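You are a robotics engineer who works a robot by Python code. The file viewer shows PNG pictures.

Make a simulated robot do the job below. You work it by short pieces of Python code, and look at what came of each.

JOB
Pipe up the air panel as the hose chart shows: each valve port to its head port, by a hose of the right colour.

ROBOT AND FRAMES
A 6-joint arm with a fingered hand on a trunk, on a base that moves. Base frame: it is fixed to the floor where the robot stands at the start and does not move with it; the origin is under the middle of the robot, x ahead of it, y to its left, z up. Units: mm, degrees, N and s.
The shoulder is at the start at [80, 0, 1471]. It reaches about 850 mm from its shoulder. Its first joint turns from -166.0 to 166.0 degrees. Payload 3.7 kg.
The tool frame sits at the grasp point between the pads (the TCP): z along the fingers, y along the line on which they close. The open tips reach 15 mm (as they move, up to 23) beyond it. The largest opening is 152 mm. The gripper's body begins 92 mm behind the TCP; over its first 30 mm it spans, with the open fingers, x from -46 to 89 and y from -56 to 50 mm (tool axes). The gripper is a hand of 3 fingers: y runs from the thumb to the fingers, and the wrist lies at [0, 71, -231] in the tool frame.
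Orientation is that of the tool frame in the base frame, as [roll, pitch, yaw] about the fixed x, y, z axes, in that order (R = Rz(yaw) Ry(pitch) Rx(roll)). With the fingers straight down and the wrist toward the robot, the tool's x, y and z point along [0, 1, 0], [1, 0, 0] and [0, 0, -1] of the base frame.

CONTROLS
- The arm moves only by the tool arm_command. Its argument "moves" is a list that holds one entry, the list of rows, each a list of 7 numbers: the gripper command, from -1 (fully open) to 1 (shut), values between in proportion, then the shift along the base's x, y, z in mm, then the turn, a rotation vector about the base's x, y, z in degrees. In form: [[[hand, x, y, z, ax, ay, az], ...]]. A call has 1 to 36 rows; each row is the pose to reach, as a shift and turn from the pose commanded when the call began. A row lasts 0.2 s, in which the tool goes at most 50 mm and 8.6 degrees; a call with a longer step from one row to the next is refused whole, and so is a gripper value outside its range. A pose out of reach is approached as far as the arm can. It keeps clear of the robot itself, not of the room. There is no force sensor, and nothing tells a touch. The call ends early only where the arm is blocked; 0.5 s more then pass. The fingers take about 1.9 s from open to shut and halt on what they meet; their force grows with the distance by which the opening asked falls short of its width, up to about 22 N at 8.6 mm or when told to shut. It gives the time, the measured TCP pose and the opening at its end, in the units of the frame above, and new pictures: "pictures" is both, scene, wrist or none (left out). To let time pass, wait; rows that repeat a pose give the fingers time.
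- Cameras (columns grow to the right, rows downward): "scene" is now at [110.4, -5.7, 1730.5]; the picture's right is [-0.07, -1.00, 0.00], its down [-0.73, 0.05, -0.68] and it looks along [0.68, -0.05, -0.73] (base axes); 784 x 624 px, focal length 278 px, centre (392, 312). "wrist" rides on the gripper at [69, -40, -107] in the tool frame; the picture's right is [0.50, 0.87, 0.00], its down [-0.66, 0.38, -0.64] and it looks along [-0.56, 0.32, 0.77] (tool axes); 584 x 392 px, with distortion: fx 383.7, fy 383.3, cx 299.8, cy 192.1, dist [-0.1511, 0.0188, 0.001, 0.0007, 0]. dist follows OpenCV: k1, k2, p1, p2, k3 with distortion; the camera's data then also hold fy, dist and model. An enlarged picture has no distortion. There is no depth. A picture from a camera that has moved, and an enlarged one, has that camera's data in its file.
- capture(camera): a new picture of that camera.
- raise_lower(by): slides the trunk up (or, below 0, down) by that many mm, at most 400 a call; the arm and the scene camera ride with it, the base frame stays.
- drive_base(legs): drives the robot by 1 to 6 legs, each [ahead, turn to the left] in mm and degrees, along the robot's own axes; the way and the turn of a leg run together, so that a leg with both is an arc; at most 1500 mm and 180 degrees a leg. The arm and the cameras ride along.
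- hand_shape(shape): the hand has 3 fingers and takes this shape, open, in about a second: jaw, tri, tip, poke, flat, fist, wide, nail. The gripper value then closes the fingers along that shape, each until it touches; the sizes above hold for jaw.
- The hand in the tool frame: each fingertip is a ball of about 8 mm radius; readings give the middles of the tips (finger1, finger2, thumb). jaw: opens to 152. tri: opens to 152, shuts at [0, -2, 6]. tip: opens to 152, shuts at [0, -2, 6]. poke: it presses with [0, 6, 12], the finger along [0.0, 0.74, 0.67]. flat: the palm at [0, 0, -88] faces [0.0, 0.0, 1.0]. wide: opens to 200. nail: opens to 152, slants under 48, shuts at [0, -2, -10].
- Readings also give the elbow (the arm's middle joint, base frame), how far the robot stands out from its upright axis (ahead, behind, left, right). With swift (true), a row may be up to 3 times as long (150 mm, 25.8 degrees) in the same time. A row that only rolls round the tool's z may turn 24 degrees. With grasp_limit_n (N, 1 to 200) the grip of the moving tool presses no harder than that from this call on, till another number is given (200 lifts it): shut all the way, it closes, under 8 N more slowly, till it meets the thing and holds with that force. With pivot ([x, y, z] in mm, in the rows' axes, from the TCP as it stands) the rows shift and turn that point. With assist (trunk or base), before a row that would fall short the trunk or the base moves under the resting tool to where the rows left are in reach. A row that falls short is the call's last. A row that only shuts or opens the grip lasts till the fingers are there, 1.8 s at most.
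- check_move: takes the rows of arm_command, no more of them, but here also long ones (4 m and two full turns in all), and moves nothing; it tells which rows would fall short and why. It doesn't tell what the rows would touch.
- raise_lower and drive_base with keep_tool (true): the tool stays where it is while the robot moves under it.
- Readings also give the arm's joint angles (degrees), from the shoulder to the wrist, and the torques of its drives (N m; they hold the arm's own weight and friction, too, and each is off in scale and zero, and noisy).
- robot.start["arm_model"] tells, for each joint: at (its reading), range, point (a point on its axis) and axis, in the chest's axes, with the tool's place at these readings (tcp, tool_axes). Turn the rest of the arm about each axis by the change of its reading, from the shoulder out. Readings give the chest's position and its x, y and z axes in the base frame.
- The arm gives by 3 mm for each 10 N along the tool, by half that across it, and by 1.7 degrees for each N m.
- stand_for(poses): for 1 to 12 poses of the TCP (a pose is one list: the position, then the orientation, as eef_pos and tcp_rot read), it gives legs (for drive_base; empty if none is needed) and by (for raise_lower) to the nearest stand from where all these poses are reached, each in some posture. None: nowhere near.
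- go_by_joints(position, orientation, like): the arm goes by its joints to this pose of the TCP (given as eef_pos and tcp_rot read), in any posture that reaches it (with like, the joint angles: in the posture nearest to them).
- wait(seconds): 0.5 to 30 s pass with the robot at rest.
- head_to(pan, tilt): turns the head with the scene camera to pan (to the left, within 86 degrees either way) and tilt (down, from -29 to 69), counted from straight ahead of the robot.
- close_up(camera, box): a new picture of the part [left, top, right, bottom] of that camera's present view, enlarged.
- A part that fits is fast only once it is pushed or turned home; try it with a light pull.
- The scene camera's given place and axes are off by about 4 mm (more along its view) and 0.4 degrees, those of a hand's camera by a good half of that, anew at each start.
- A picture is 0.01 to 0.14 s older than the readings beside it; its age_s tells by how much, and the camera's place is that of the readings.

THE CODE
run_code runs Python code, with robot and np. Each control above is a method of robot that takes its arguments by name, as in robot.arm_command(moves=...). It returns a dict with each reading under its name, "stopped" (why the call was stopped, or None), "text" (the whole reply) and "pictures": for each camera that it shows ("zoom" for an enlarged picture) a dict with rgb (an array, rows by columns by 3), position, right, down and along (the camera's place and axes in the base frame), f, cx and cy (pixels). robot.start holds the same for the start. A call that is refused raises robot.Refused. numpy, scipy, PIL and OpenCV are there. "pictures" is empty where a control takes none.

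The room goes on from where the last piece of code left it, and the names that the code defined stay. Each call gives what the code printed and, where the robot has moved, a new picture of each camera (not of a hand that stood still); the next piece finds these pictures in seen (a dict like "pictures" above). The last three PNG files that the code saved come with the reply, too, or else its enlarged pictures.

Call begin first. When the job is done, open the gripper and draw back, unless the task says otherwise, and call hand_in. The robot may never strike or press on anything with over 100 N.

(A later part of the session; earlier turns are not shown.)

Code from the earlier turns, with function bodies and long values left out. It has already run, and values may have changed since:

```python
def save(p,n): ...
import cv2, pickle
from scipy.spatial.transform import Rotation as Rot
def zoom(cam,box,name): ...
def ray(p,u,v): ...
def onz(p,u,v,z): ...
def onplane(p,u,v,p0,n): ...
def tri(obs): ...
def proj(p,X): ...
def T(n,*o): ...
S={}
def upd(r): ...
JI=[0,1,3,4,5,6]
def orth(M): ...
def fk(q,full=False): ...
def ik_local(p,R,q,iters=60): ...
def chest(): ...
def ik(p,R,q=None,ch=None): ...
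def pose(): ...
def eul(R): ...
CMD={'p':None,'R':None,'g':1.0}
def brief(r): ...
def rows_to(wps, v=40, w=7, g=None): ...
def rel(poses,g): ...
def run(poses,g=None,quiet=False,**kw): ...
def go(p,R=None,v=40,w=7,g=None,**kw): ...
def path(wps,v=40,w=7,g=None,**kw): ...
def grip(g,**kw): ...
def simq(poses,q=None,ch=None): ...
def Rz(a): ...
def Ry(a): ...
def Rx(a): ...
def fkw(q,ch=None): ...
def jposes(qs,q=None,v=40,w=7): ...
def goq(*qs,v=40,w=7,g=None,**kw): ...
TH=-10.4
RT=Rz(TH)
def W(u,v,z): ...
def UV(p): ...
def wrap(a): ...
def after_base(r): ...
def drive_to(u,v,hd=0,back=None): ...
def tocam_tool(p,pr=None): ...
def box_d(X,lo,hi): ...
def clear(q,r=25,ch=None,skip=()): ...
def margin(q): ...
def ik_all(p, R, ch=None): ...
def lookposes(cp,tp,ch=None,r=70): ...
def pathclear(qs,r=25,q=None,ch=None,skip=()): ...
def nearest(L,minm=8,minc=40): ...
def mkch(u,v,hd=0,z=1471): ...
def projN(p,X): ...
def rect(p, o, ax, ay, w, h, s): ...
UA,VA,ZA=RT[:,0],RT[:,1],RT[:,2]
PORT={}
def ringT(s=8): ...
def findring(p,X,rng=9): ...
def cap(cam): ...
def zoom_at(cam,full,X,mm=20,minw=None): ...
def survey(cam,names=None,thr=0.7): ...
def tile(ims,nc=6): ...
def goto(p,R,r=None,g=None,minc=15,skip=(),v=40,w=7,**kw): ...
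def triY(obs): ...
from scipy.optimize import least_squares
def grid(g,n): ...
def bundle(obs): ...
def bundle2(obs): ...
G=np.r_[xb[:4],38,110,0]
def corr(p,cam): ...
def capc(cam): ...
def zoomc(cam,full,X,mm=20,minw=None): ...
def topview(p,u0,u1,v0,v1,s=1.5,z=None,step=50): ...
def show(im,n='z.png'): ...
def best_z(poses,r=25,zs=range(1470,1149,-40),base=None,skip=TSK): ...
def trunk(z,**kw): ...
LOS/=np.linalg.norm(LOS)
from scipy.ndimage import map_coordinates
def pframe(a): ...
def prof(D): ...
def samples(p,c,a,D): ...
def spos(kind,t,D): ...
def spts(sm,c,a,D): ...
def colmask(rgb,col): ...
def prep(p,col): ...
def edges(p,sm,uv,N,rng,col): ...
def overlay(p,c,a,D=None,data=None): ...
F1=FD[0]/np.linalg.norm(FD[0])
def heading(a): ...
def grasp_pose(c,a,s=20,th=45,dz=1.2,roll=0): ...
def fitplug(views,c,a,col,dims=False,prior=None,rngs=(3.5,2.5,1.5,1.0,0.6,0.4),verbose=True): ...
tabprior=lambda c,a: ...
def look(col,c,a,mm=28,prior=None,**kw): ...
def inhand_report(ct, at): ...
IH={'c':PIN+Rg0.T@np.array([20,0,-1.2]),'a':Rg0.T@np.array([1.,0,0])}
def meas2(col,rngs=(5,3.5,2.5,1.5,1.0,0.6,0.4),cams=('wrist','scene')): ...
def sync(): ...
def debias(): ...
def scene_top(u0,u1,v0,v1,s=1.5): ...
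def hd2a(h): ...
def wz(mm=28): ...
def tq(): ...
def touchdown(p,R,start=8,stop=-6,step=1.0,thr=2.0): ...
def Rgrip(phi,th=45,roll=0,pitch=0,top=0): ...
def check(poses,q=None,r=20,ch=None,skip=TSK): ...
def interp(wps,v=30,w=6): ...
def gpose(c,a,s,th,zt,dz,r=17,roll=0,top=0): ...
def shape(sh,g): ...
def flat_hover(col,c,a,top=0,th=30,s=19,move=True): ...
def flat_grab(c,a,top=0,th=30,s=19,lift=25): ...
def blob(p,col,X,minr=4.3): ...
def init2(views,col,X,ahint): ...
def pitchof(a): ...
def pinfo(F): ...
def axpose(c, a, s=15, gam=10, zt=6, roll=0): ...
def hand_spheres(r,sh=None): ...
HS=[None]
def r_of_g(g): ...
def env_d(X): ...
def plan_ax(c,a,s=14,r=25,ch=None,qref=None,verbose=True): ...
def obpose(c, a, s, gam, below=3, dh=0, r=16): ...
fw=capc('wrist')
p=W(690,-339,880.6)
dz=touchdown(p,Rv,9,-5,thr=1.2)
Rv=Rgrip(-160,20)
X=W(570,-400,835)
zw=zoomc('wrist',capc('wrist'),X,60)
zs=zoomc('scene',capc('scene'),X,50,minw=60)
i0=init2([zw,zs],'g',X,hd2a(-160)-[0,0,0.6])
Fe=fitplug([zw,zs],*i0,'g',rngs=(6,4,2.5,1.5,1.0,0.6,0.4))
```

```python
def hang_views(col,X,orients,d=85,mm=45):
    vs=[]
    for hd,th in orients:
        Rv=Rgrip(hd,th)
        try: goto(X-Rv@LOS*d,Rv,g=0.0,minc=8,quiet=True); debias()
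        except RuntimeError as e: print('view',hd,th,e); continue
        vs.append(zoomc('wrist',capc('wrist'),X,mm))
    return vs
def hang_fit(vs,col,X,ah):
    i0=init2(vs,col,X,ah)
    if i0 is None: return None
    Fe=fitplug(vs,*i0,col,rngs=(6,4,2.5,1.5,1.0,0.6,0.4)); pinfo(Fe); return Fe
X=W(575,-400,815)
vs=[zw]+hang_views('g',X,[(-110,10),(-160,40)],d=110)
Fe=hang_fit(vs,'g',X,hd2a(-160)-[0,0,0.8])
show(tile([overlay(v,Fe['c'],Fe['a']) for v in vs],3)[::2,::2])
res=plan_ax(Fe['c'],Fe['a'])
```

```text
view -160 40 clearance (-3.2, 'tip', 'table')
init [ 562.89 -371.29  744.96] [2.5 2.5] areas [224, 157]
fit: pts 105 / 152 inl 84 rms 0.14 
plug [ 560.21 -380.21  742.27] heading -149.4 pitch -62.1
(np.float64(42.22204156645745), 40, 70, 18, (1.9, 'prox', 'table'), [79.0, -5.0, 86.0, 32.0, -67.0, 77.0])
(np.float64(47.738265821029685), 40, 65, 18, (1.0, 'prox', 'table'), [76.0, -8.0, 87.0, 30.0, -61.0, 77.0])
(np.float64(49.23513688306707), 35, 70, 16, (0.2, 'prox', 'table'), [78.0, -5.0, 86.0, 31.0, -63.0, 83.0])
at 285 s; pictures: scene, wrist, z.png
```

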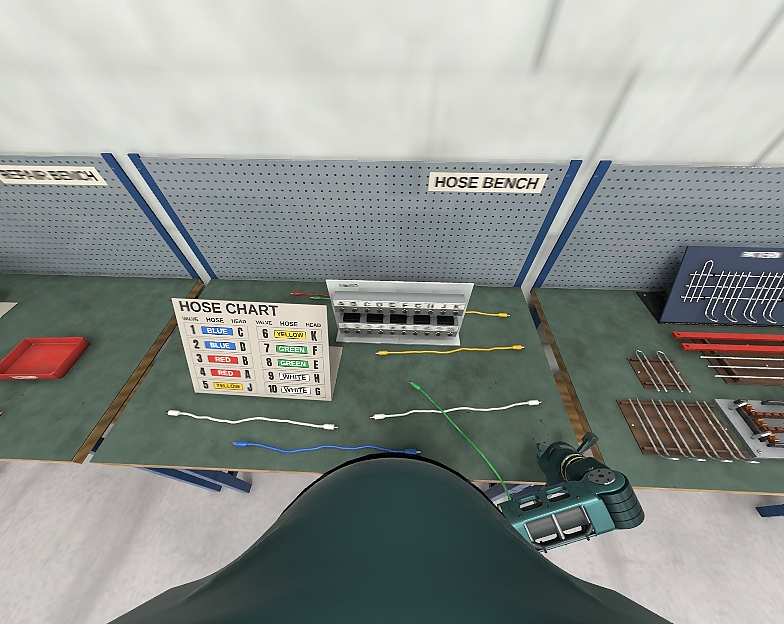

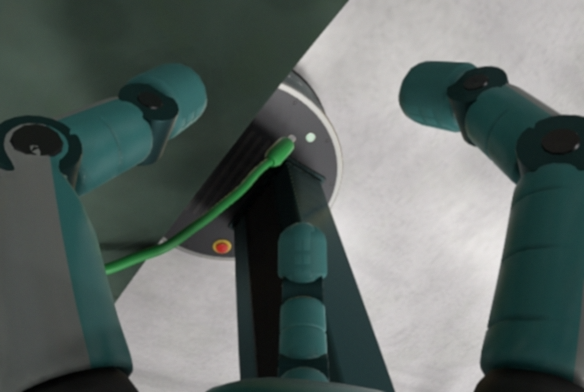

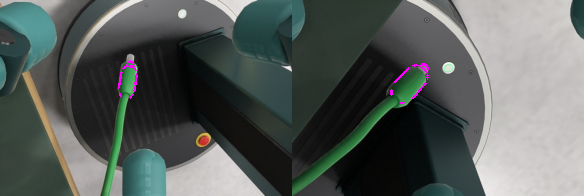

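```python
def plan_ax(c,a,s=14,r=25,ch=None,verbose=True,sign=None):
    HS[0]='tri'; res=[]; h0=heading(a)
    for dh in range(-40,41,10):
        for el in range(20,91,5):
            R=Rgrip(h0+dh,90-el); mis=np.degrees(np.arccos(R[:,2]@a)); p=c-a*s-R@np.array([0,0,6.])
            if mis>40: continue
            for q in ik_all(p,R,ch):
                if abs(q[0])>100 or q[5]>0 or margin(q)<4: continue
                if sign and q[6]*sign<0: continue
                cl=clear(q,r,ch)
                res.append((round(float(mis+4*max(0,6-cl[0])+0.2*abs(dh)),1),dh,el,round(mis),cl,np.round(q[JI]).tolist(),p,R))
    HS[0]=None; res.sort(key=lambda x:x[0])
    if verbose:
        for x in res[:3]: print(x[:6])
    return res
res=plan_ax(Fe['c'],Fe['a'])
best_z([(res[0][6],res[0][7])],zs=(1440,1400,1360,1320))
show(np.zeros((8,8,3),np.uint8))
```

```text
(22.9, 0, 85, 23, (6.1, 'prox', 'table'), [80.0, -2.0, 83.0, 30.0, -56.0, 118.0])
(25.0, -10, 85, 23, (8.5, 'body', 'table'), [78.0, -3.0, 84.0, 24.0, -51.0, 131.0])
(27.3, -20, 85, 23, (8.0, 'body', 'table'), [76.0, -3.0, 85.0, 16.0, -47.0, 146.0])
1440 [([80, 0, 74, 33, -50, 113], 59, (6.1, 'prox', 'table'))]
1400 [([80, -2, 86, 30, -58, 119], 53, (6.1, 'prox', 'table'))]
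1360 [([80, -4, 96, 27, -66, 124], 48, (6.1, 'prox', 'table'))]
1320 [([80, -4, 105, 26, -74, 128], 41, (6.2, 'prox', 'table'))]
at 285 s; pictures: z.png
```

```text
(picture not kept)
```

```python
p,R=res[0][6],res[0][7]; X=Fe['c']-Fe['a']*13
goto(p+[0,0,160]-UA*20,R,g=0.3,minc=8,quiet=True); debias()
vs=[]
for off in(np.array([0,0,70])-UA*25-VA*35, np.array([0,0,55])-UA*15+VA*15):
    ps=rows_to([(p+off,R)],v=15); ck=check(ps,r=35,skip=()); print(ck)
    if ck['clear'][0]<3: break
    run(ps,quiet=True); debias(); vs.append(zoomc('wrist',capc('wrist'),X,32))
Fe2=fitplug(vs,Fe['c'],Fe['a'],'g',rngs=(8,6,4,2.5,1.5,1.0,0.6,0.4)); pinfo(Fe2)
show(tile([overlay(v,Fe2['c'],Fe2['a']) for v in vs],2))
```

```text
{'q': [86, 1, 95, 29, -72, 121], 'margin': 28.3, 'err': 0.0, 'clear': (24.2, 'j2', 'table'), 'jump': 3.7}
{'q': [83, -7, 100, 28, -68, 122], 'margin': 43.6, 'err': 0.0, 'clear': (12.8, 'j2', 'table'), 'jump': 2.1}
fit: pts 169 / 174 inl 123 rms 0.12 
plug [ 563.54 -380.16  743.29] heading -137.5 pitch -55.6
at 290 s; pictures: scene, wrist, z.png
```

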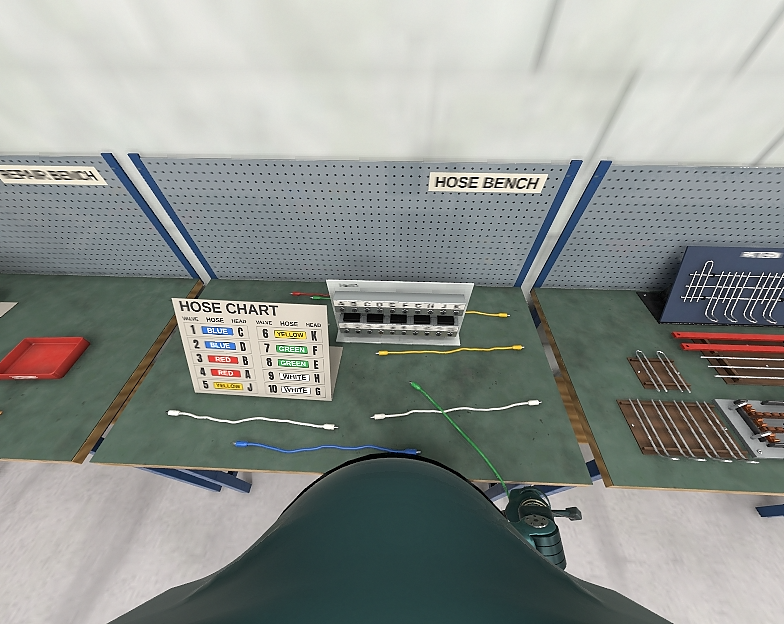

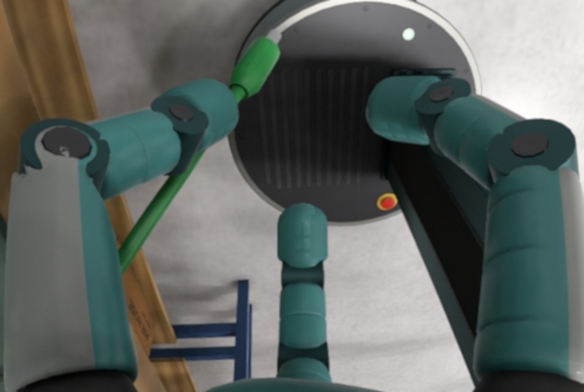

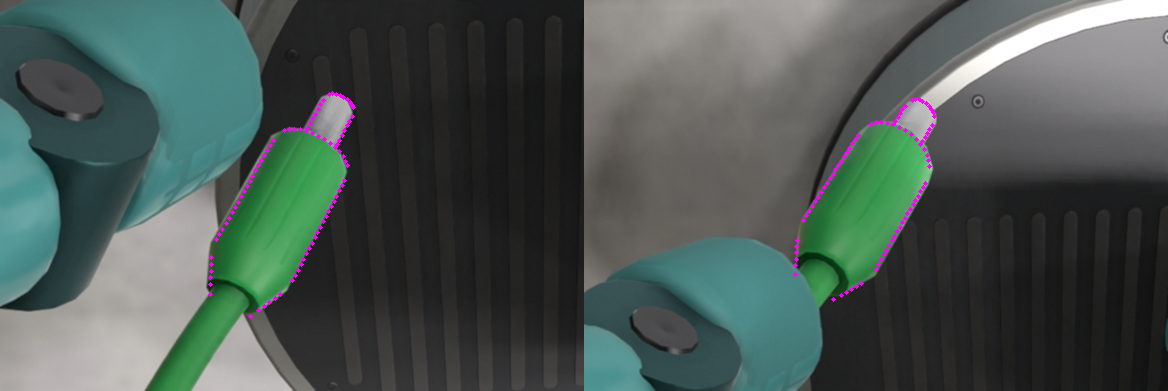

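```python
Fe=Fe2; res=plan_ax(Fe['c'],Fe['a'],s=15); p,R=res[0][6],res[0][7]
wps=[(p+R@F1*14-R[:,2]*35,R),(p,R)]; ck=check(rows_to(wps),r=28,skip=()); print(ck)
path(wps,v=8,g=0.45); debias()
Ft,z=look('g',Fe['c'],Fe['a'],prior=lambda c,a:list((c-Fe['c'])/3)+list((a-Fe['a'])/0.05)); pinfo(Ft)
pp,RR=pose(); print('tool',RR.T@(Ft['c']-Ft['a']*15-pp),RR.T@Ft['a'])
show(overlay(z,Ft['c'],Ft['a']))
```

```text
(37.8, -20, 85, 30, (5.0, 'body', 'table'), [78.0, -3.0, 85.0, 25.0, -52.0, 129.0])
(38.4, -20, 90, 34, (9.2, 'j2', 'table'), [82.0, -2.0, 83.0, 33.0, -54.0, 124.0])
(39.4, 40, 70, 23, (3.8, 'prox', 'table'), [82.0, -4.0, 85.0, 34.0, -75.0, 64.0])
{'q': [78, -3, 85, 25, -52, 129], 'margin': 41.0, 'err': 0.0, 'clear': (4.9, 'body', 'table'), 'jump': 9.0}
t 292.0 stop None pos [492.9, -469.4, 760.6] rot [177.5, -4.2, -137.5] w 42.5 q [78.0, -3.0, 0.0, 84.6, 25.5, -51.7, 129.0]
fit: pts 72 / 87 inl 63 rms 0.1 
plug [ 563.8  -380.15  745.68] heading -137.5 pitch -56.1
tool [ 0.99 -1.53  2.49] [0.49 0.06 0.87]
at 292 s; pictures: scene, wrist, z.png
```

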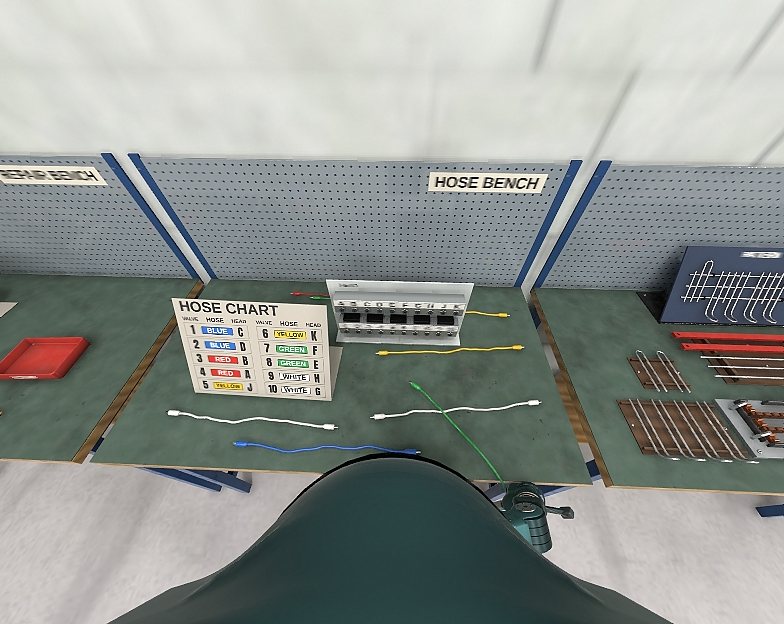

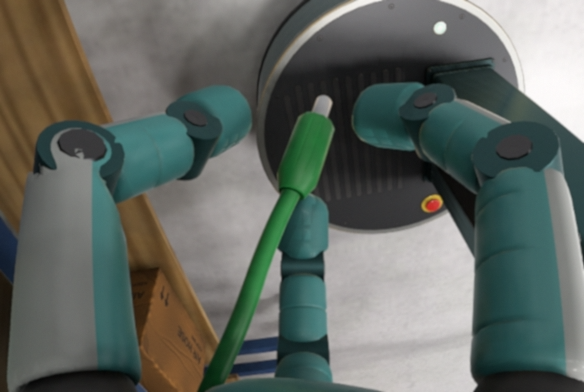

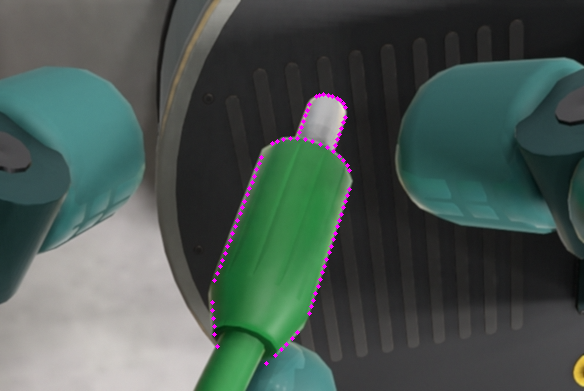

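```python
def inhand(col,prior=True,verbose=True,rngs=(5,3.5,2.5,1.5,1.0,0.6,0.4),mm=24):
    pp,RR=pose(); c=pp+RR@IH['c']; a=RR@IH['a']; z=zoomc('wrist',capc('wrist'),c-a*8,mm); zt=tocam_tool(z); zt['corr']=True
    def pr(c,a):
        x=c+a*(6-c[2])/a[2]; return [x[0]/1.5,x[1]/1.5]
    Fh=fitplug([zt],IH['c'],IH['a'],col,prior=pr if prior else None,rngs=rngs,verbose=verbose)
    if Fh is None: return None,zt
    IH['c'],IH['a']=Fh['c'],Fh['a']; c,a=Fh['c'],Fh['a']
    if verbose: print('in hand c',c,'a',a,'off-axis %.1f'%np.degrees(np.arccos(a[2])),'s at tips %.1f'%((c[2]-6)/a[2]),'w',S['grip_width'],S['fingertips'])
    return Fh,zt
IH={'c':RR.T@(Ft['c']-pp),'a':RR.T@Ft['a']}; ims=[]
grip(1.0,grasp_limit_n=5,quiet=True); grip(1.0,quiet=True)
Fh,zt=inhand('g'); ims.append(overlay(zt,IH['c'],IH['a']))
for lim in(12,22,22):
    grip(1.0,grasp_limit_n=lim,quiet=True); upd(robot.wait(seconds=2)); Fh,zt=inhand('g'); ims.append(overlay(zt,IH['c'],IH['a']))
show(tile(ims,2))
```

```text
fit: pts 47 / 85 inl 31 rms 0.15 
in hand c [ 3.71 -1.69 19.54] a [0.31 0.09 0.95] off-axis 18.9 s at tips 14.3 w 10.5 [[11.5, 6.4, 6.5], [-9.1, 5.5, 5.8], [-0.4, -16.5, 6.6]]
fit: pts 56 / 83 inl 48 rms 0.12 
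in hand c [ 2.75 -3.18 20.25] a [0.28 0.02 0.96] off-axis 16.4 s at tips 14.9 w 10.0 [[11.2, 5.6, 5.6], [-6.8, 3.3, 5.2], [-0.4, -15.0, 5.6]]
fit: pts 55 / 83 inl 47 rms 0.11 
in hand c [ 2.53 -3.22 19.77] a [0.27 0.02 0.96] off-axis 15.4 s at tips 14.3 w 11.2 [[9.8, 5.7, 5.4], [-6.8, 3.3, 5.2], [-0.4, -15.0, 5.6]]
fit: pts 55 / 83 inl 49 rms 0.12 
in hand c [ 2.58 -3.28 19.6 ] a [0.27 0.02 0.96] off-axis 15.5 s at tips 14.1 w 11.1 [[9.8, 5.7, 5.4], [-6.8, 3.3, 5.2], [-0.4, -15.0, 5.6]]
at 303 s; pictures: scene, wrist, z.png
```

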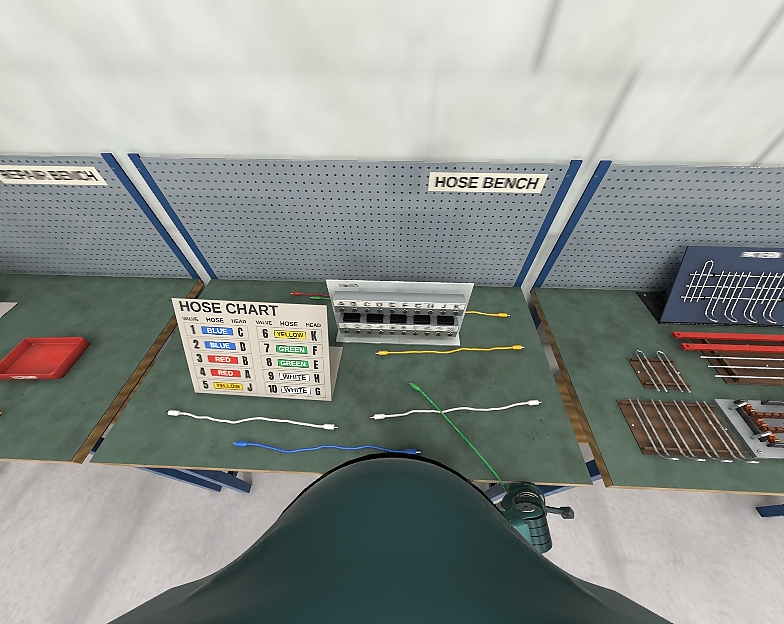

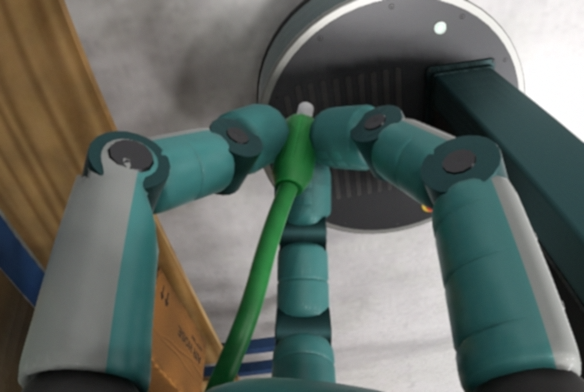

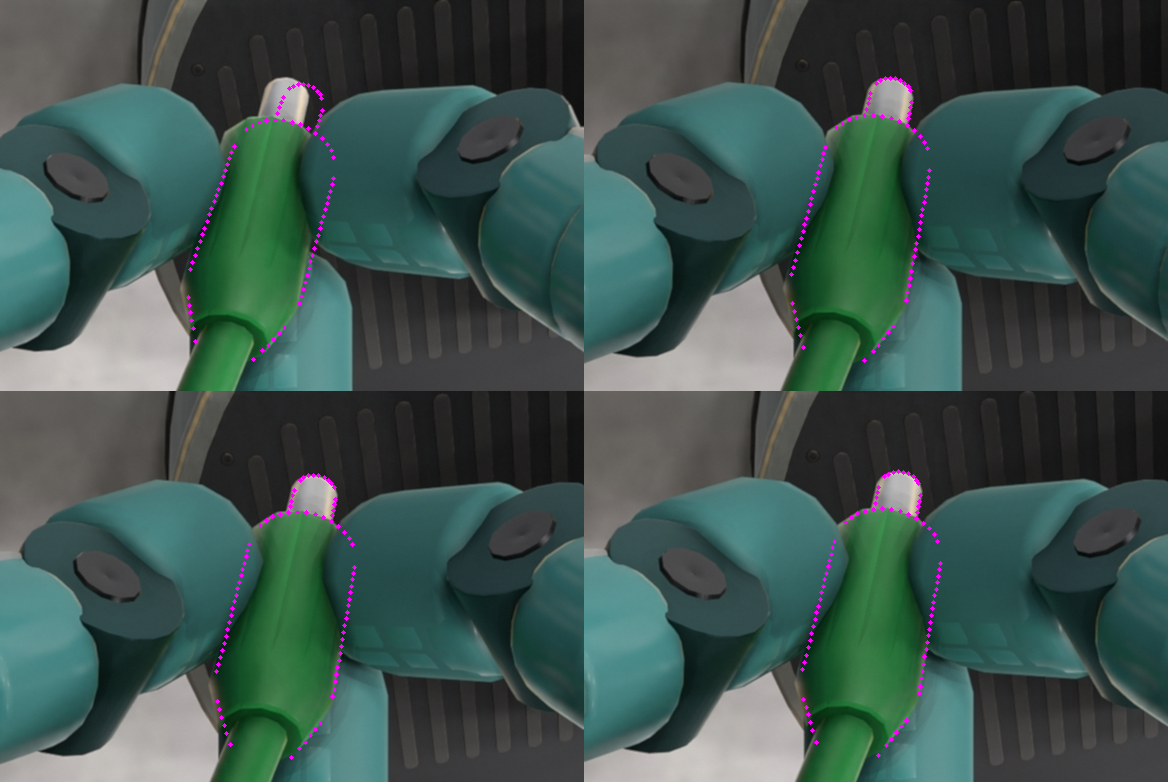

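```python
def circum():
    T=np.array(S['fingertips']); A=2*(T[1:,:2]-T[0,:2]); b=(T[1:,:2]**2).sum(1)-(T[0,:2]**2).sum(); x=np.linalg.solve(A,b); return x,np.linalg.norm(T[0,:2]-x),T[:,2].mean()
wps=[(CMD['p']+[0,0,170]-UA*10,CMD['R']),(W(680,-420,1000),Rgrip(-120,30)),(W(780,-400,1060),Rgrip(-80,70))]
ck=check(rows_to(wps),skip=()); print(ck)
path(wps,v=25,w=6); debias()
def both(col):
    pp,RR=pose(); c=pp+RR@IH['c']; a=RR@IH['a']
    vs=[zoomc('wrist',capc('wrist'),c-a*8,24),zoomc('scene',capc('scene'),c-a*8,30,minw=50)]
    Fh=fitplug(vs,c,a,col,rngs=(6,4,2.5,1.5,1.0,0.6,0.4)); ct,at=RR.T@(Fh['c']-pp),RR.T@Fh['a']
    print('both: c',ct,'a',at,'tip',ct+12*at,'axis at z=6',ct+at*(6-ct[2])/at[2],'circum',circum()); return Fh,vs
Fh,zt=inhand('g'); print('mono tip',IH['c']+12*IH['a'])
Fh,vs=both('g'); show(tile([overlay(v,Fh['c'],Fh['a']) for v in vs],2))
```

```text
{'q': [36, -2, 123, -3, -65, 83], 'margin': 20.6, 'err': 0.0, 'clear': (7.6, 'j2', 'table'), 'jump': 8.6}
t 308.9 stop None pos [695.2, -534.0, 1061.3] rot [126.5, -54.6, -31.3] w 11.4 q [36.2, -2.2, 0.0, 123.5, -2.8, -65.7, 83.4]
fit: pts 27 / 75 inl 20 rms 0.15 
in hand c [-0.31 -1.34 30.69] a [ 0.02 -0.    1.  ] off-axis 1.0 s at tips 24.7 w 11.4 [[9.8, 5.7, 5.4], [-6.8, 3.3, 5.2], [0.2, -15.7, 4.8]]
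mono tip [-0.11 -1.37 42.69]
fit: pts 46 / 162 inl 35 rms 0.14 
both: c [ 2.68 -1.52 19.  ] a [0.08 0.13 0.99] tip [ 3.67  0.03 30.86] axis at z=6 [ 1.59 -3.21  6.  ] circum (array([ 2.73, -3.98]), np.float64(11.989230949061092), np.float64(5.133333333333334))
at 311 s; pictures: scene, wrist, z.png
```

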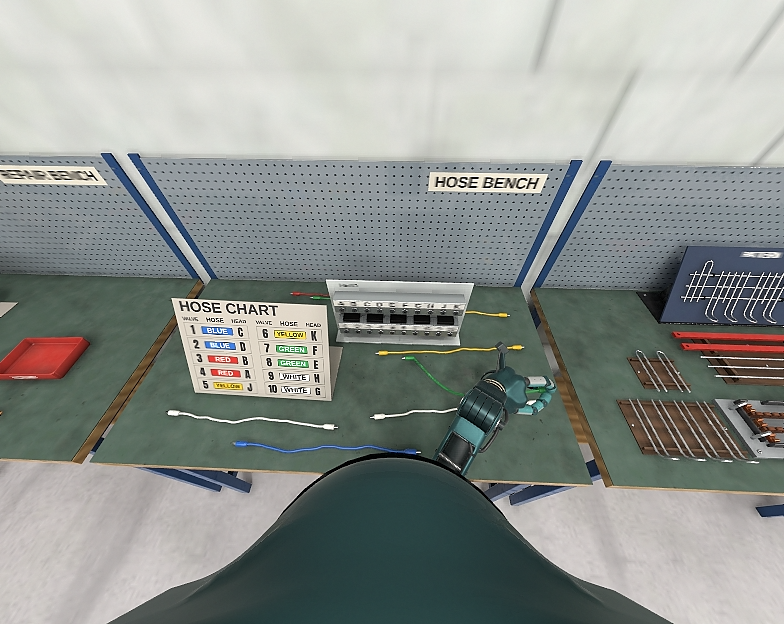

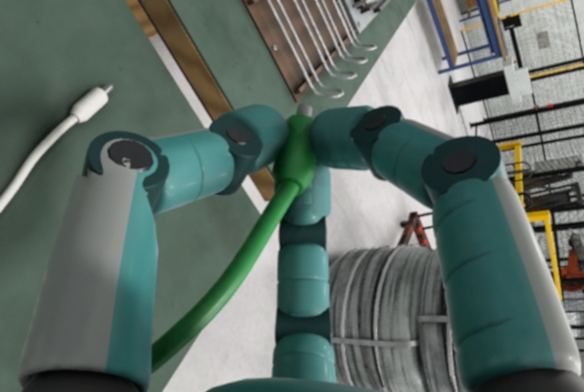

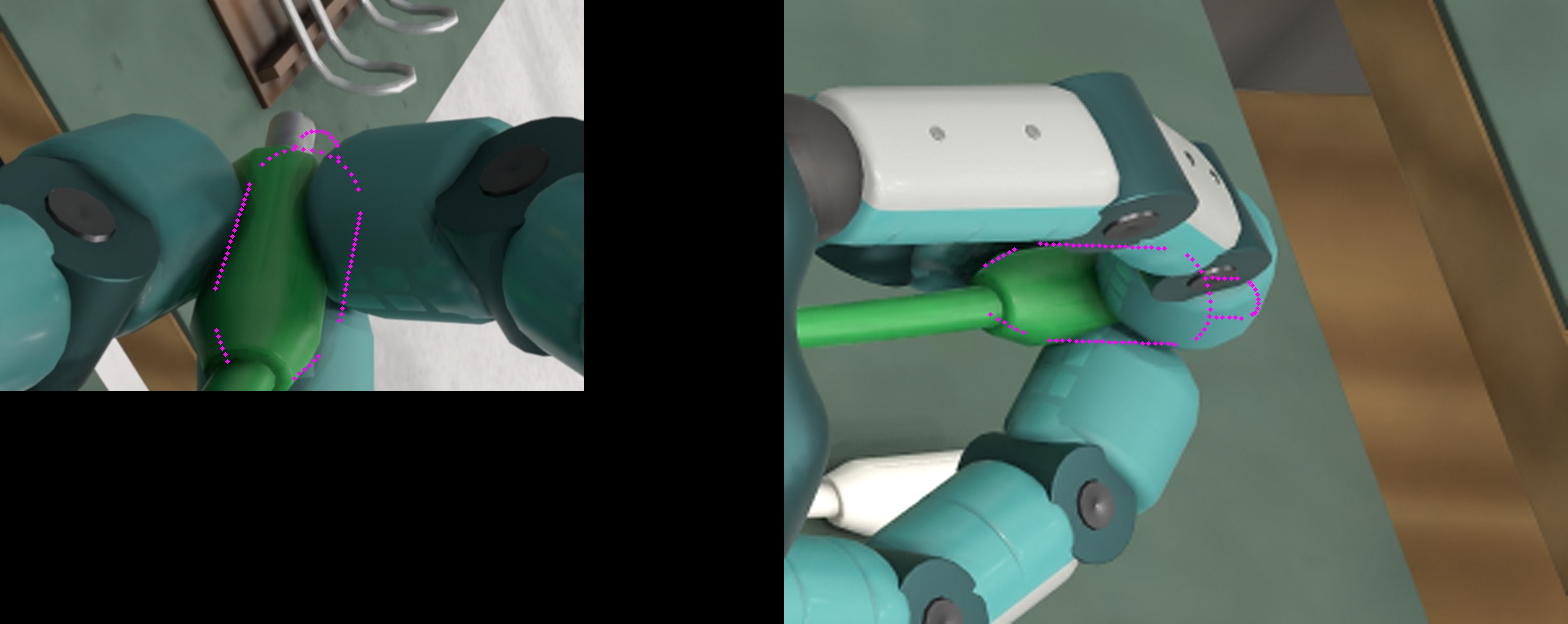

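```python
ZT=859.;ZP=865.8
DIM=np.array([12.,2.9,7.0,24.1,31.1,4.0])
def edges(p,sm,uv,N,rng,col,ppm):
    H,Wd=p['rgb'].shape[:2]; ts=np.arange(-rng-6,rng+6.01,0.5); XY=uv[:,None]+N[:,None]*ts[None,:,None]
    co=[XY[...,1],XY[...,0]]; lab=np.stack([map_coordinates(p['lab'][...,k],co,order=1,mode='nearest') for k in range(3)],-1)
    cm=map_coordinates(p['cm'].astype(float),co,order=0,mode='nearest'); fm=map_coordinates(p['fm'].astype(float),co,order=0,mode='nearest'); E=[];ok=[];one=[]
    tt=ts[2:-2]; idx=np.arange(2,len(ts)-2); ins=np.clip(idx-7,0,len(ts)-1); outs=np.clip(idx+9,0,len(ts)-1)
    for k,(kind,t_,_) in enumerate(sm):
        metal=kind in('stub','tiprim'); wl=0.5 if metal else 1.0 if col=='w' else 0.35
        d=(lab[k,4:]-lab[k,:-4])*[wl,1,1]; g=np.linalg.norm(d,axis=1)
        if metal: good=(fm[k,ins]<0.5)&(np.hypot(lab[k,ins,1],lab[k,ins,2])<8)&(fm[k,outs]<0.5)
        else: good=(cm[k,ins]>0.5)&(cm[k,outs]<0.5)
        sc=g*good*np.exp(-0.5*(tt/(rng*0.9))**2)*(np.abs(tt)<=rng); j=np.argmax(sc)
        fine=sc[j]>1.5 and 0<j<len(g)-1 and 3<uv[k,0]<Wd-3 and 3<uv[k,1]<H-3
        t=0
        if fine:
            lo,hi=max(0,j-3),min(len(g),j+4); w=g[lo:hi]**3; t=(tt[lo:hi]*w).sum()/w.sum()
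        o2=min(len(ts)-1,outs[j]+int(0.6*ppm*2))
        one.append(bool((fm[k,outs[j]]>0.5 or fm[k,o2]>0.5) and kind in('body','frontrim') and not(kind=='body' and t_>0.85)))
        E.append(uv[k]+N[k]*t); ok.append(fine)
    return np.array(E),np.array(ok),np.array(one)
def colmask(rgb,col):
    h=cv2.cvtColor(cv2.GaussianBlur(rgb,(0,0),1.0),cv2.COLOR_RGB2HSV).astype(int); H,Sa,V=h[...,0]*2,h[...,1],h[...,2]
    return {'g':(H>100)&(H<150)&(Sa>100)&(V>25),'y':(H>35)&(H<66)&(Sa>130)&(V>45),'r':((H>345)|(H<15))&(Sa>120)&(V>30),'b':(H>200)&(H<235)&(Sa>115)&(V>35),'w':(Sa<45)&(V>115),'f':(H>155)&(H<195)&(Sa>70)}[col]
def fitplug(views,c,a,col,dims=False,prior=None,rngs=(3.5,2.5,1.5,1.0,0.6,0.4),verbose=True):
    c=np.array(c,float);a=np.array(a,float);a/=np.linalg.norm(a);D=DIM.copy()
    for p in views: prep(p,col)
    for rg in rngs:
        data=[]
        for p in views:
            ppm=p['f']/((c-p['position'])@p['along']); sm,uv,N=samples(p,c,a,D); E,ok,one=edges(p,sm,uv,N,max(2.5,rg*ppm),col,ppm)
            if ok.sum()>3: data.append((p,[s for s,o in zip(sm,ok) if o],E[ok],N[ok],ppm,len(sm),one[ok]))
        if not data: return None
        _,e1,e2=pframe(a); sg=max(0.15,rg*0.2); ONE=np.concatenate([d[6] for d in data])
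        def un(x):
            aa=a+x[3]*e1/20+x[4]*e2/20; return c+x[:3],aa/np.linalg.norm(aa),(D+x[5:] if dims else D)
        def raw(x):
            cc,aa,DD=un(x); return np.concatenate([((projN(p,spts(sm,cc,aa,DD))-E)*N).sum(1)/ppm for p,sm,E,N,ppm,_,_ in data])
        def f(x):
            cc,aa,DD=un(x); r=raw(x)/sg; r=np.where(ONE&(r>0),0.03*r,r); r=0.4*np.sign(r)*np.sqrt(np.log1p(r*r))
            return np.concatenate([r,x/6]+([np.array(prior(cc,aa),float)] if prior else []))
        s=least_squares(f,np.zeros(11 if dims else 5)); res=raw(s.x); c,a,D=un(s.x)
    inl=np.abs(res)<0.3; kinds=np.array([k[0] for d in data for k in d[1]])
    cnt={k:int((inl&(kinds==k)).sum()) for k in('tiprim','stub','frontrim','body','taper','rearrim')}
    if verbose: print('fit inl',inl.sum(),'/',sum(d[5] for d in data),list(cnt.values()),'rms',round(float(res[inl].std()),2),D if dims else '')
    return dict(c=c,a=a,D=D,n=int(inl.sum()),data=data,cnt=cnt)
def inhand(col,verbose=True,rngs=(3.5,2.5,1.5,1.0,0.6,0.4),mm=22,sd=0.5,multi=False):
    pp,RR=pose(); z=zoomc('wrist',capc('wrist'),pp+RR@(IH['c']-IH['a']*10),mm); zt=tocam_tool(z); cx,_,cz=circum(); cx=cx+COFF
    def pr(c,a):
        x=c+a*(cz-c[2])/a[2]; return [(x[0]-cx[0])/sd,(x[1]-cx[1])/sd]
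    inits=[(IH['c'],IH['a'])]
    if multi:
        for s in(12,17):
            for d in([0,0],[0.25,0.1],[0.25,-0.15],[0.1,0.25]):
                a=np.r_[d,1.]; a/=np.linalg.norm(a); inits.append((np.r_[cx,cz]+a*s,a))
    Fs=[fitplug([zt],c,a,col,prior=pr,rngs=rngs,verbose=False) for c,a in inits]; Fs=[F for F in Fs if F]
    if not Fs: return None,zt
    Fh=max(Fs,key=lambda F:F['n']+F['cnt']['tiprim']+F['cnt']['taper'])
    IH['c'],IH['a']=Fh['c'],Fh['a']; c,a=Fh['c'],Fh['a']
    if verbose: print('in hand tip',c+12*a,'a',np.round(a,3).tolist(),'s %.1f'%((c[2]-cz)/a[2]),'w',S['grip_width'],'cc',cx,list(Fh['cnt'].values()))
    return Fh,zt
COFF=np.zeros(2)
IH={'c':np.array([3.,-3,19]),'a':np.array([0.2,0,0.98])}
wps=[(W(830,-200,1130),Rgrip(-25,105))]; ck=check(rows_to(wps),skip=()); print(ck)
path(wps,v=25,w=6); debias()
Fm,zt=inhand('g',multi=True)
Fh,vs=both('g'); show(tile([overlay(zt,Fm['c'],Fm['a']),overlay(vs[1],Fh['c'],Fh['a'])],2))
```

```text
{'q': [39, -23, 126, 71, -50, -11], 'margin': 17.1, 'err': 0.0, 'clear': (182.8, 'j2', 'table'), 'jump': 12.7}
!! stopped/off None 35.02247236689393 11.253712924264773
t: 317.0
eef_pos: [766.2, -376.0, 1117.3]
tcp_rot: [71.0, -60.8, 61.5]
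grip_width: 11.8
shape: tri
fingertips: [[9.8, 5.7, 5.4], [-6.8, 3.3, 5.2], [0.2, -15.7, 4.8]]
joint angles: [37.4, -23.9, 0.0, 127.9, 58.2, -43.0, 5.6]
joint torques: [-0.22, 1.36, 0.24, 6.63, 0.64, 0.45, -0.15]
elbow: [373.9, -70.8, 1081.0]
out of reach, approached as far as the arm can: row 10 (row 10: the arm would meet the robot's body; short by 17.0 mm and 5.0 degrees)
joints allow a turn about the tool's z of: [90.0, 0.0]
trunk travel left (down, up): [-770.0, 70.0]
robot x, y, heading: [369.5, -130.8, -8.6]
stands out: [453.0, 268.0, 304.0, 304.0]
chest position: [369.0, -131.6, 1410.5]
chest axes: [[0.9891, -0.1475, 0.0], [0.1475, 0.9891, 0.0], [0.0, 0.0, 1.0]]
head pan, tilt: [-0.1, 50.0]
Traceback (most recent call last):
  File "code60", line 66, in <module>
    path(wps,v=25,w=6); debias()
    ~~~~^^^^^^^^^^^^^^
  File "code7", line 38, in path
    def path(wps,v=40,w=7,g=None,**kw): return run(rows_to(wps,v,w),g,**kw)
                                               ~~~^^^^^^^^^^^^^^^^^^^^^^^^^
  File "code7", line 34, in run
    print('!! stopped/off',r['stopped'],ep,er); print(r['text']); sync(); raise RuntimeError('move ended short')
                                                                          ^^^^^^^^^^^^^^^^^^^^^^^^^^^^^^^^^^^^^^
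RuntimeError: move ended short
at 317 s; pictures: scene, wrist
```

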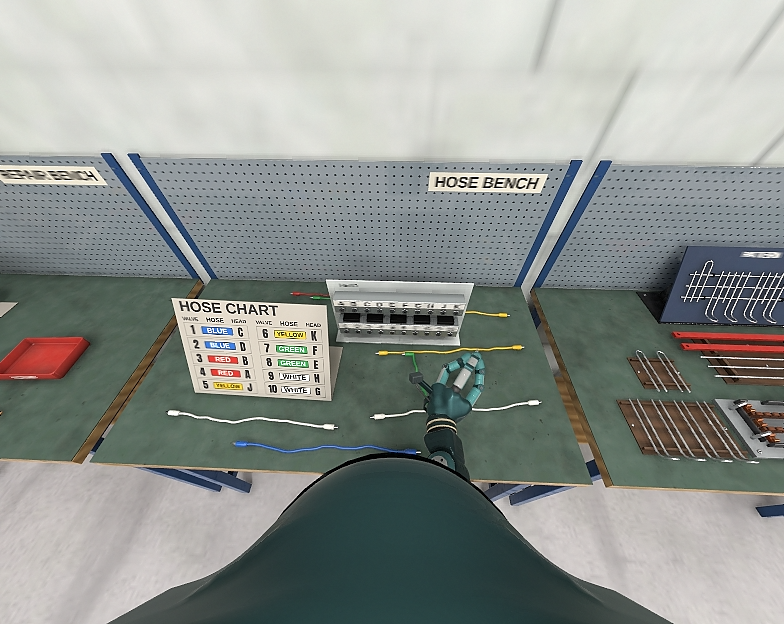

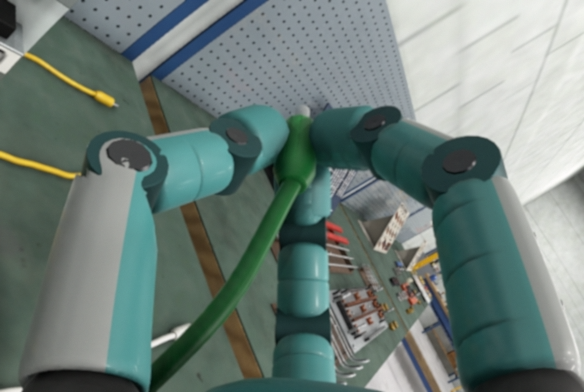

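```python
def safe(ps,r=None,minc=5,skip=(),**kw):
    ck=check(ps,r=r or max(14,r_of_g(CMD['g'])),skip=skip)
    if ck['err']>1 or ck['clear'][0]<minc or ck['jump']>25: raise RuntimeError(str(ck))
    if len(ps)<=36:
        t=robot.check_move(moves=[rel(ps,CMD['g'])])['text']
        if not t.startswith('every row'): raise RuntimeError(t)
    return run(ps,**kw)
safe(rows_to([(W(900,-220,1130),CMD['R']),(W(930,-180,1160),Rgrip(-20,105))],v=25,w=6)); debias()
Fm,zt=inhand('g',multi=True)
Fh,vs=both('g'); show(tile([overlay(zt,Fm['c'],Fm['a']),overlay(vs[1],Fh['c'],Fh['a'])],2))
```

```text
t 322.8 stop None pos [880.3, -348.0, 1163.4] rot [61.2, -56.9, 84.6] w 12.5 q [26.3, -7.6, 0.0, 120.4, 57.5, -47.7, 6.0]
in hand tip [ 4.35 -4.03 26.79] a [0.086, 0.012, 0.996] s 9.7 w 12.5 cc [ 2.73 -3.98] [9, 4, 1, 5, 7, 1]
fit inl 38 / 168 [15, 8, 1, 6, 6, 2] rms 0.1 
both: c [ 3.17 -4.66 14.33] a [0.08 0.02 1.  ] tip [ 4.09 -4.45 26.3 ] axis at z=6 [ 2.52 -4.81  6.  ] circum (array([ 2.73, -3.98]), np.float64(11.989230949061092), np.float64(5.133333333333334))
at 327 s; pictures: scene, wrist, z.png
```

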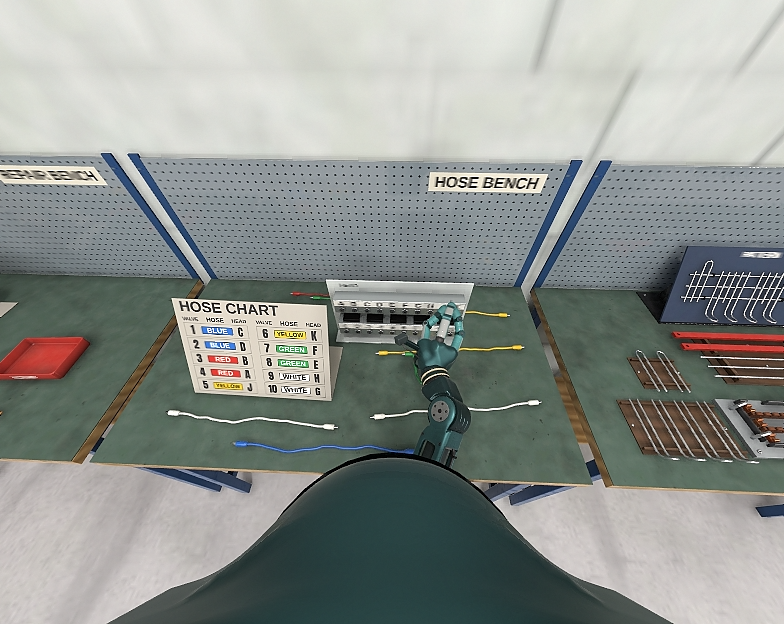

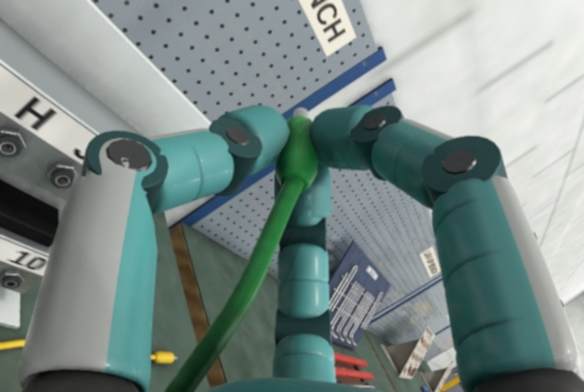

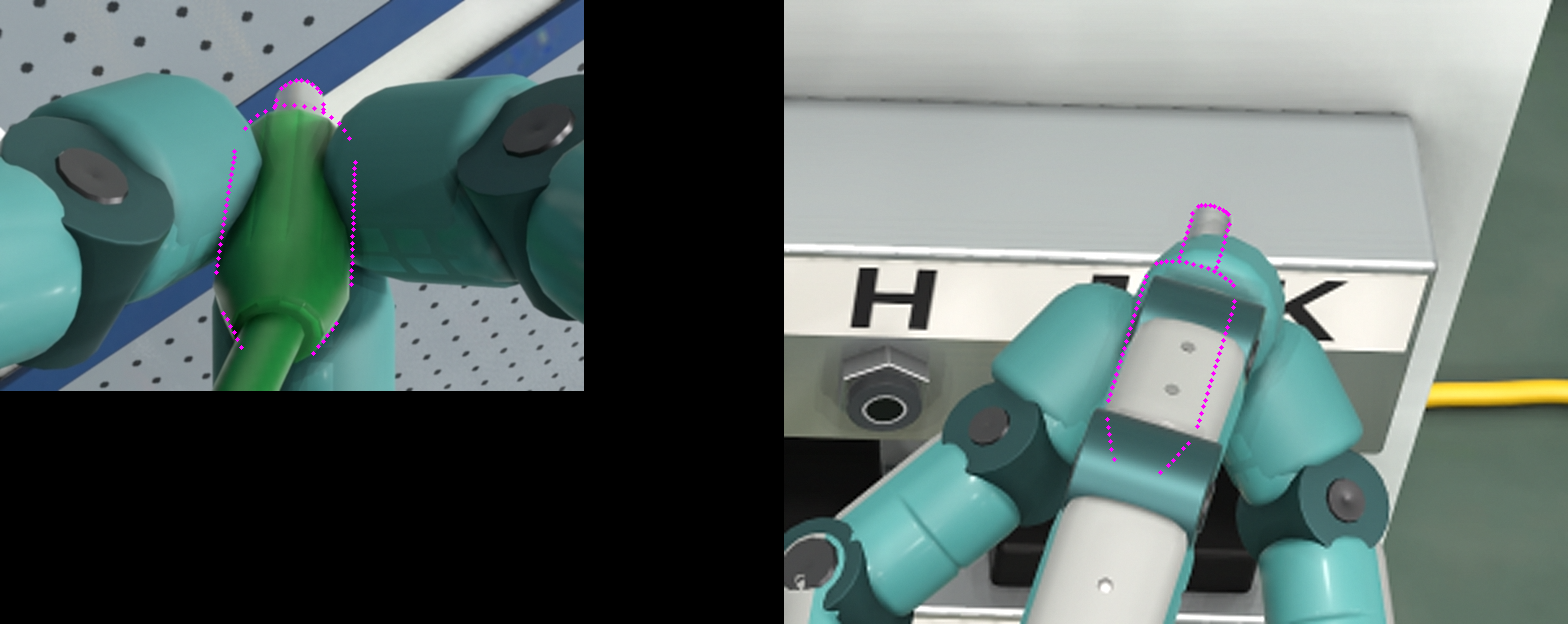

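```python
PAX=Rz(TH+G[3])[:,0]
def align_R(Rn,axis=None):
    axis=PAX if axis is None else axis
    a=Rn@IH['a']; v=np.cross(a,axis); ang=np.arcsin(min(1,np.linalg.norm(v)))
    return Rot.from_rotvec(v/max(1e-9,np.linalg.norm(v))*ang).as_matrix()@Rn
def tip_t(): return IH['c']+12*IH['a']
def port_pose(n,d,R): return PORT[n]-PAX*d-R@tip_t()
def cam_fix(n,verbose=True):
    # camera position error from visible rings; returns true-minus-read offset of the hand
    full=capc('wrist'); obs=[]; z=None
    names=sorted(PORT,key=lambda k:np.linalg.norm(PORT[k]-PORT[n]))[:12]
    for k in names:
        if k in DONE: continue
        X=PORT[k]; u=projN(full,[X])[0]
        if not(12<u[0]<572 and 12<u[1]<380): continue
        if colmask(full['rgb'],'f')[int(u[1]),int(u[0])]: continue
        z=zoomc('wrist',full,X,14)
        Y,sc,im=findring(z,X,4)
        if sc>0.72: obs.append((k,Y,sc,z['position']))
    A=np.eye(3)/0.7**2; b=np.zeros(3)
    for k,Y,sc,o in obs:
        d=(Y-o)/np.linalg.norm(Y-o); M=(np.eye(3)-np.outer(d,d))/0.1**2; A+=M; b+=M@(PORT[k]-o)
    dl=np.linalg.solve(A,b)
    if verbose: print('rings',[(k,round(sc,2)) for k,Y,sc,o in obs],'offset',UV(dl))
    return dl,len(obs)
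DONE={}
def tip_err(n,col,refit=True,verbose=True):
    zt=None
    if refit: Fh,zt=inhand(col,verbose=verbose,rngs=(1.5,1.0,0.6,0.4))
    dl,k=cam_fix(n,verbose); pp,RR=pose(); e=pp+dl+RR@tip_t()-PORT[n]; a=RR@IH['a']
    if verbose: print('tip - port',UV(e),'heading %.1f pitch %.1f'%(heading(a),pitchof(a)))
    return e,zt
trunk(1390)
Ri=align_R(Rgrip(0,90)); 
safe(rows_to([(W(900,-140,1080),Rgrip(-5,85)),(port_pose('b7',70,Ri)+[0,0,30],Ri),(port_pose('b7',25,Ri),Ri)],v=20,w=5),minc=2); debias()
e,zt=tip_err('b7','g'); show(overlay(zt,IH['c'],IH['a']))
```

```text
t 335.6 stop None pos [940.7, -294.8, 921.2] rot [99.1, -59.4, 69.5] w 12.3 q [23.6, 2.7, 0.0, 78.5, 68.5, -55.8, -16.3]
in hand tip [ 4.13 -3.56 26.57] a [0.073, 0.022, 0.997] s 9.5 w 12.3 cc [ 2.73 -3.98] [8, 1, 0, 7, 6, 1]
rings [('b9', 0.89), ('b10', 0.86), ('H', 0.88)] offset [-0.47 -0.03  1.29]
tip - port [-26.02  -0.28   0.74] heading -1.2 pitch -0.4
at 337 s; pictures: scene, wrist, z.png
```

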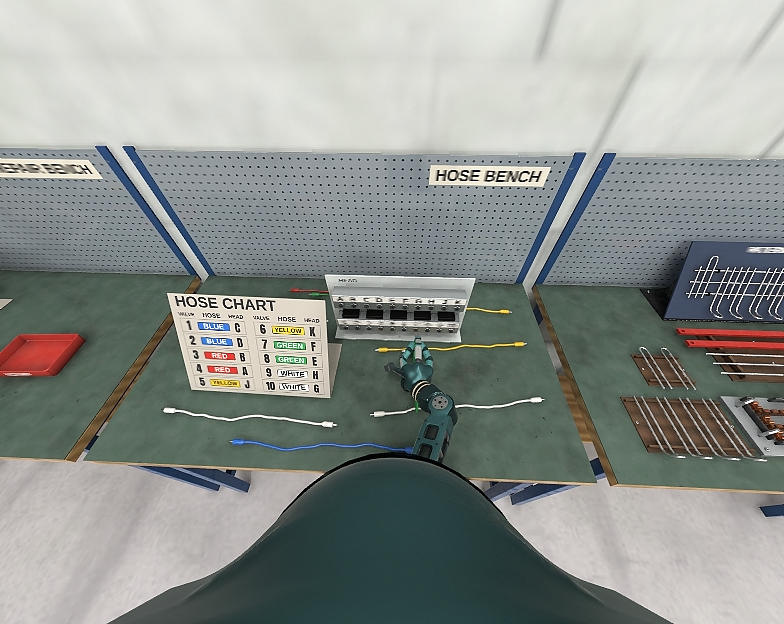

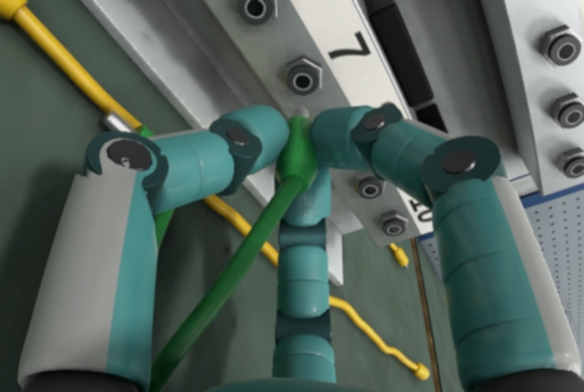

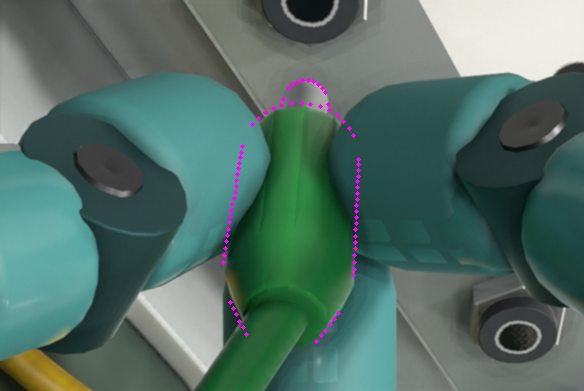

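```python
def cam_fix(n,verbose=True):
    full=capc('wrist'); obs=[]; fm=colmask(full['rgb'],'f')&(full['rgb'].max(2)>45)
    for k in sorted(PORT,key=lambda k:np.linalg.norm(PORT[k]-PORT[n]))[:14]:
        if k in DONE: continue
        X=PORT[k]; u=projN(full,[X])[0]
        if not(10<u[0]<574 and 8<u[1]<382): continue
        if fm[int(u[1])-4:int(u[1])+5,int(u[0])-4:int(u[0])+5].mean()>0.7: continue
        z=zoomc('wrist',full,X,14)
        Y,sc,im=findring(z,X,4)
        if sc>0.72: obs.append((k,Y,sc,z['position']))
    A=np.eye(3)/0.7**2; b=np.zeros(3)
    for k,Y,sc,o in obs:
        d=(Y-o)/np.linalg.norm(Y-o); M=(np.eye(3)-np.outer(d,d))/(0.06 if k==n else 0.15)**2; A+=M; b+=M@(PORT[k]-o)
    dl=np.linalg.solve(A,b)
    if verbose: print('rings',[k for k,Y,sc,o in obs],'offset',UV(dl))
    return dl,len(obs)
def force(t0):
    c,C=chest(); p,R,pts=fk(np.array(S['joint angles']),True); J=np.array([np.cross(a,p-x) for x,a in pts])/1000
    dt=(np.array(S['joint torques'])-t0)[JI]; return UV(C@np.linalg.lstsq(J,-dt,rcond=None)[0])
e,zt=tip_err('b7','g',refit=False)
go(CMD['p']-e-PAX*10,CMD['R'],v=6,quiet=True)
e,zt=tip_err('b7','g'); ims=[overlay(zt,IH['c'],IH['a'])]
go(CMD['p']-e-PAX*4,CMD['R'],v=3,quiet=True)
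e,zt=tip_err('b7','g',refit=False); ims.append(wz(22)['rgb'])
pb=CMD['p']-e; t0=np.array(S['joint torques'])
for d in(-2,0,2,4):
    go(pb+PAX*d,CMD['R'],v=2,quiet=True); e,_=tip_err('b7','g',refit=False,verbose=False); print(d,'tip',UV(e),'F',force(t0)); 
    if d in(0,4): ims.append(wz(22)['rgb'])
    if e@PAX<d-2: break
show(tile(ims,2))
```

```text
rings ['b7', 'b9', 'b10', 'H'] offset [-0.38  0.04  1.34]
tip - port [-25.93  -0.21   0.79] heading -1.2 pitch -0.4
in hand tip [ 4.44 -3.52 28.61] a [0.079, 0.014, 0.997] s 11.6 w 12.4 cc [ 2.73 -3.98] [9, 1, 5, 7, 8, 1]
rings ['b7', 'b6', 'b9', 'b10'] offset [0.06 0.23 0.15]
tip - port [-6.62 -0.72 -0.01] heading -0.6 pitch -0.4
rings ['b6', 'b9', 'b10'] offset [ 0.77  0.23 -1.27]
tip - port [-5.12  0.54 -2.47] heading -0.6 pitch -0.5
-2 tip [-1.65 -1.22  1.1 ] F [-0.45 -0.14  0.18]
0 tip [0.44 1.61 3.2 ] F [-3.14 -0.05 -0.53]
2 tip [ 4.11 -1.27  0.58] F [-4.5   0.4  -1.14]
4 tip [4.82 0.15 2.21] F [-4.94  1.38 -2.48]
at 351 s; pictures: scene, wrist, z.png
```

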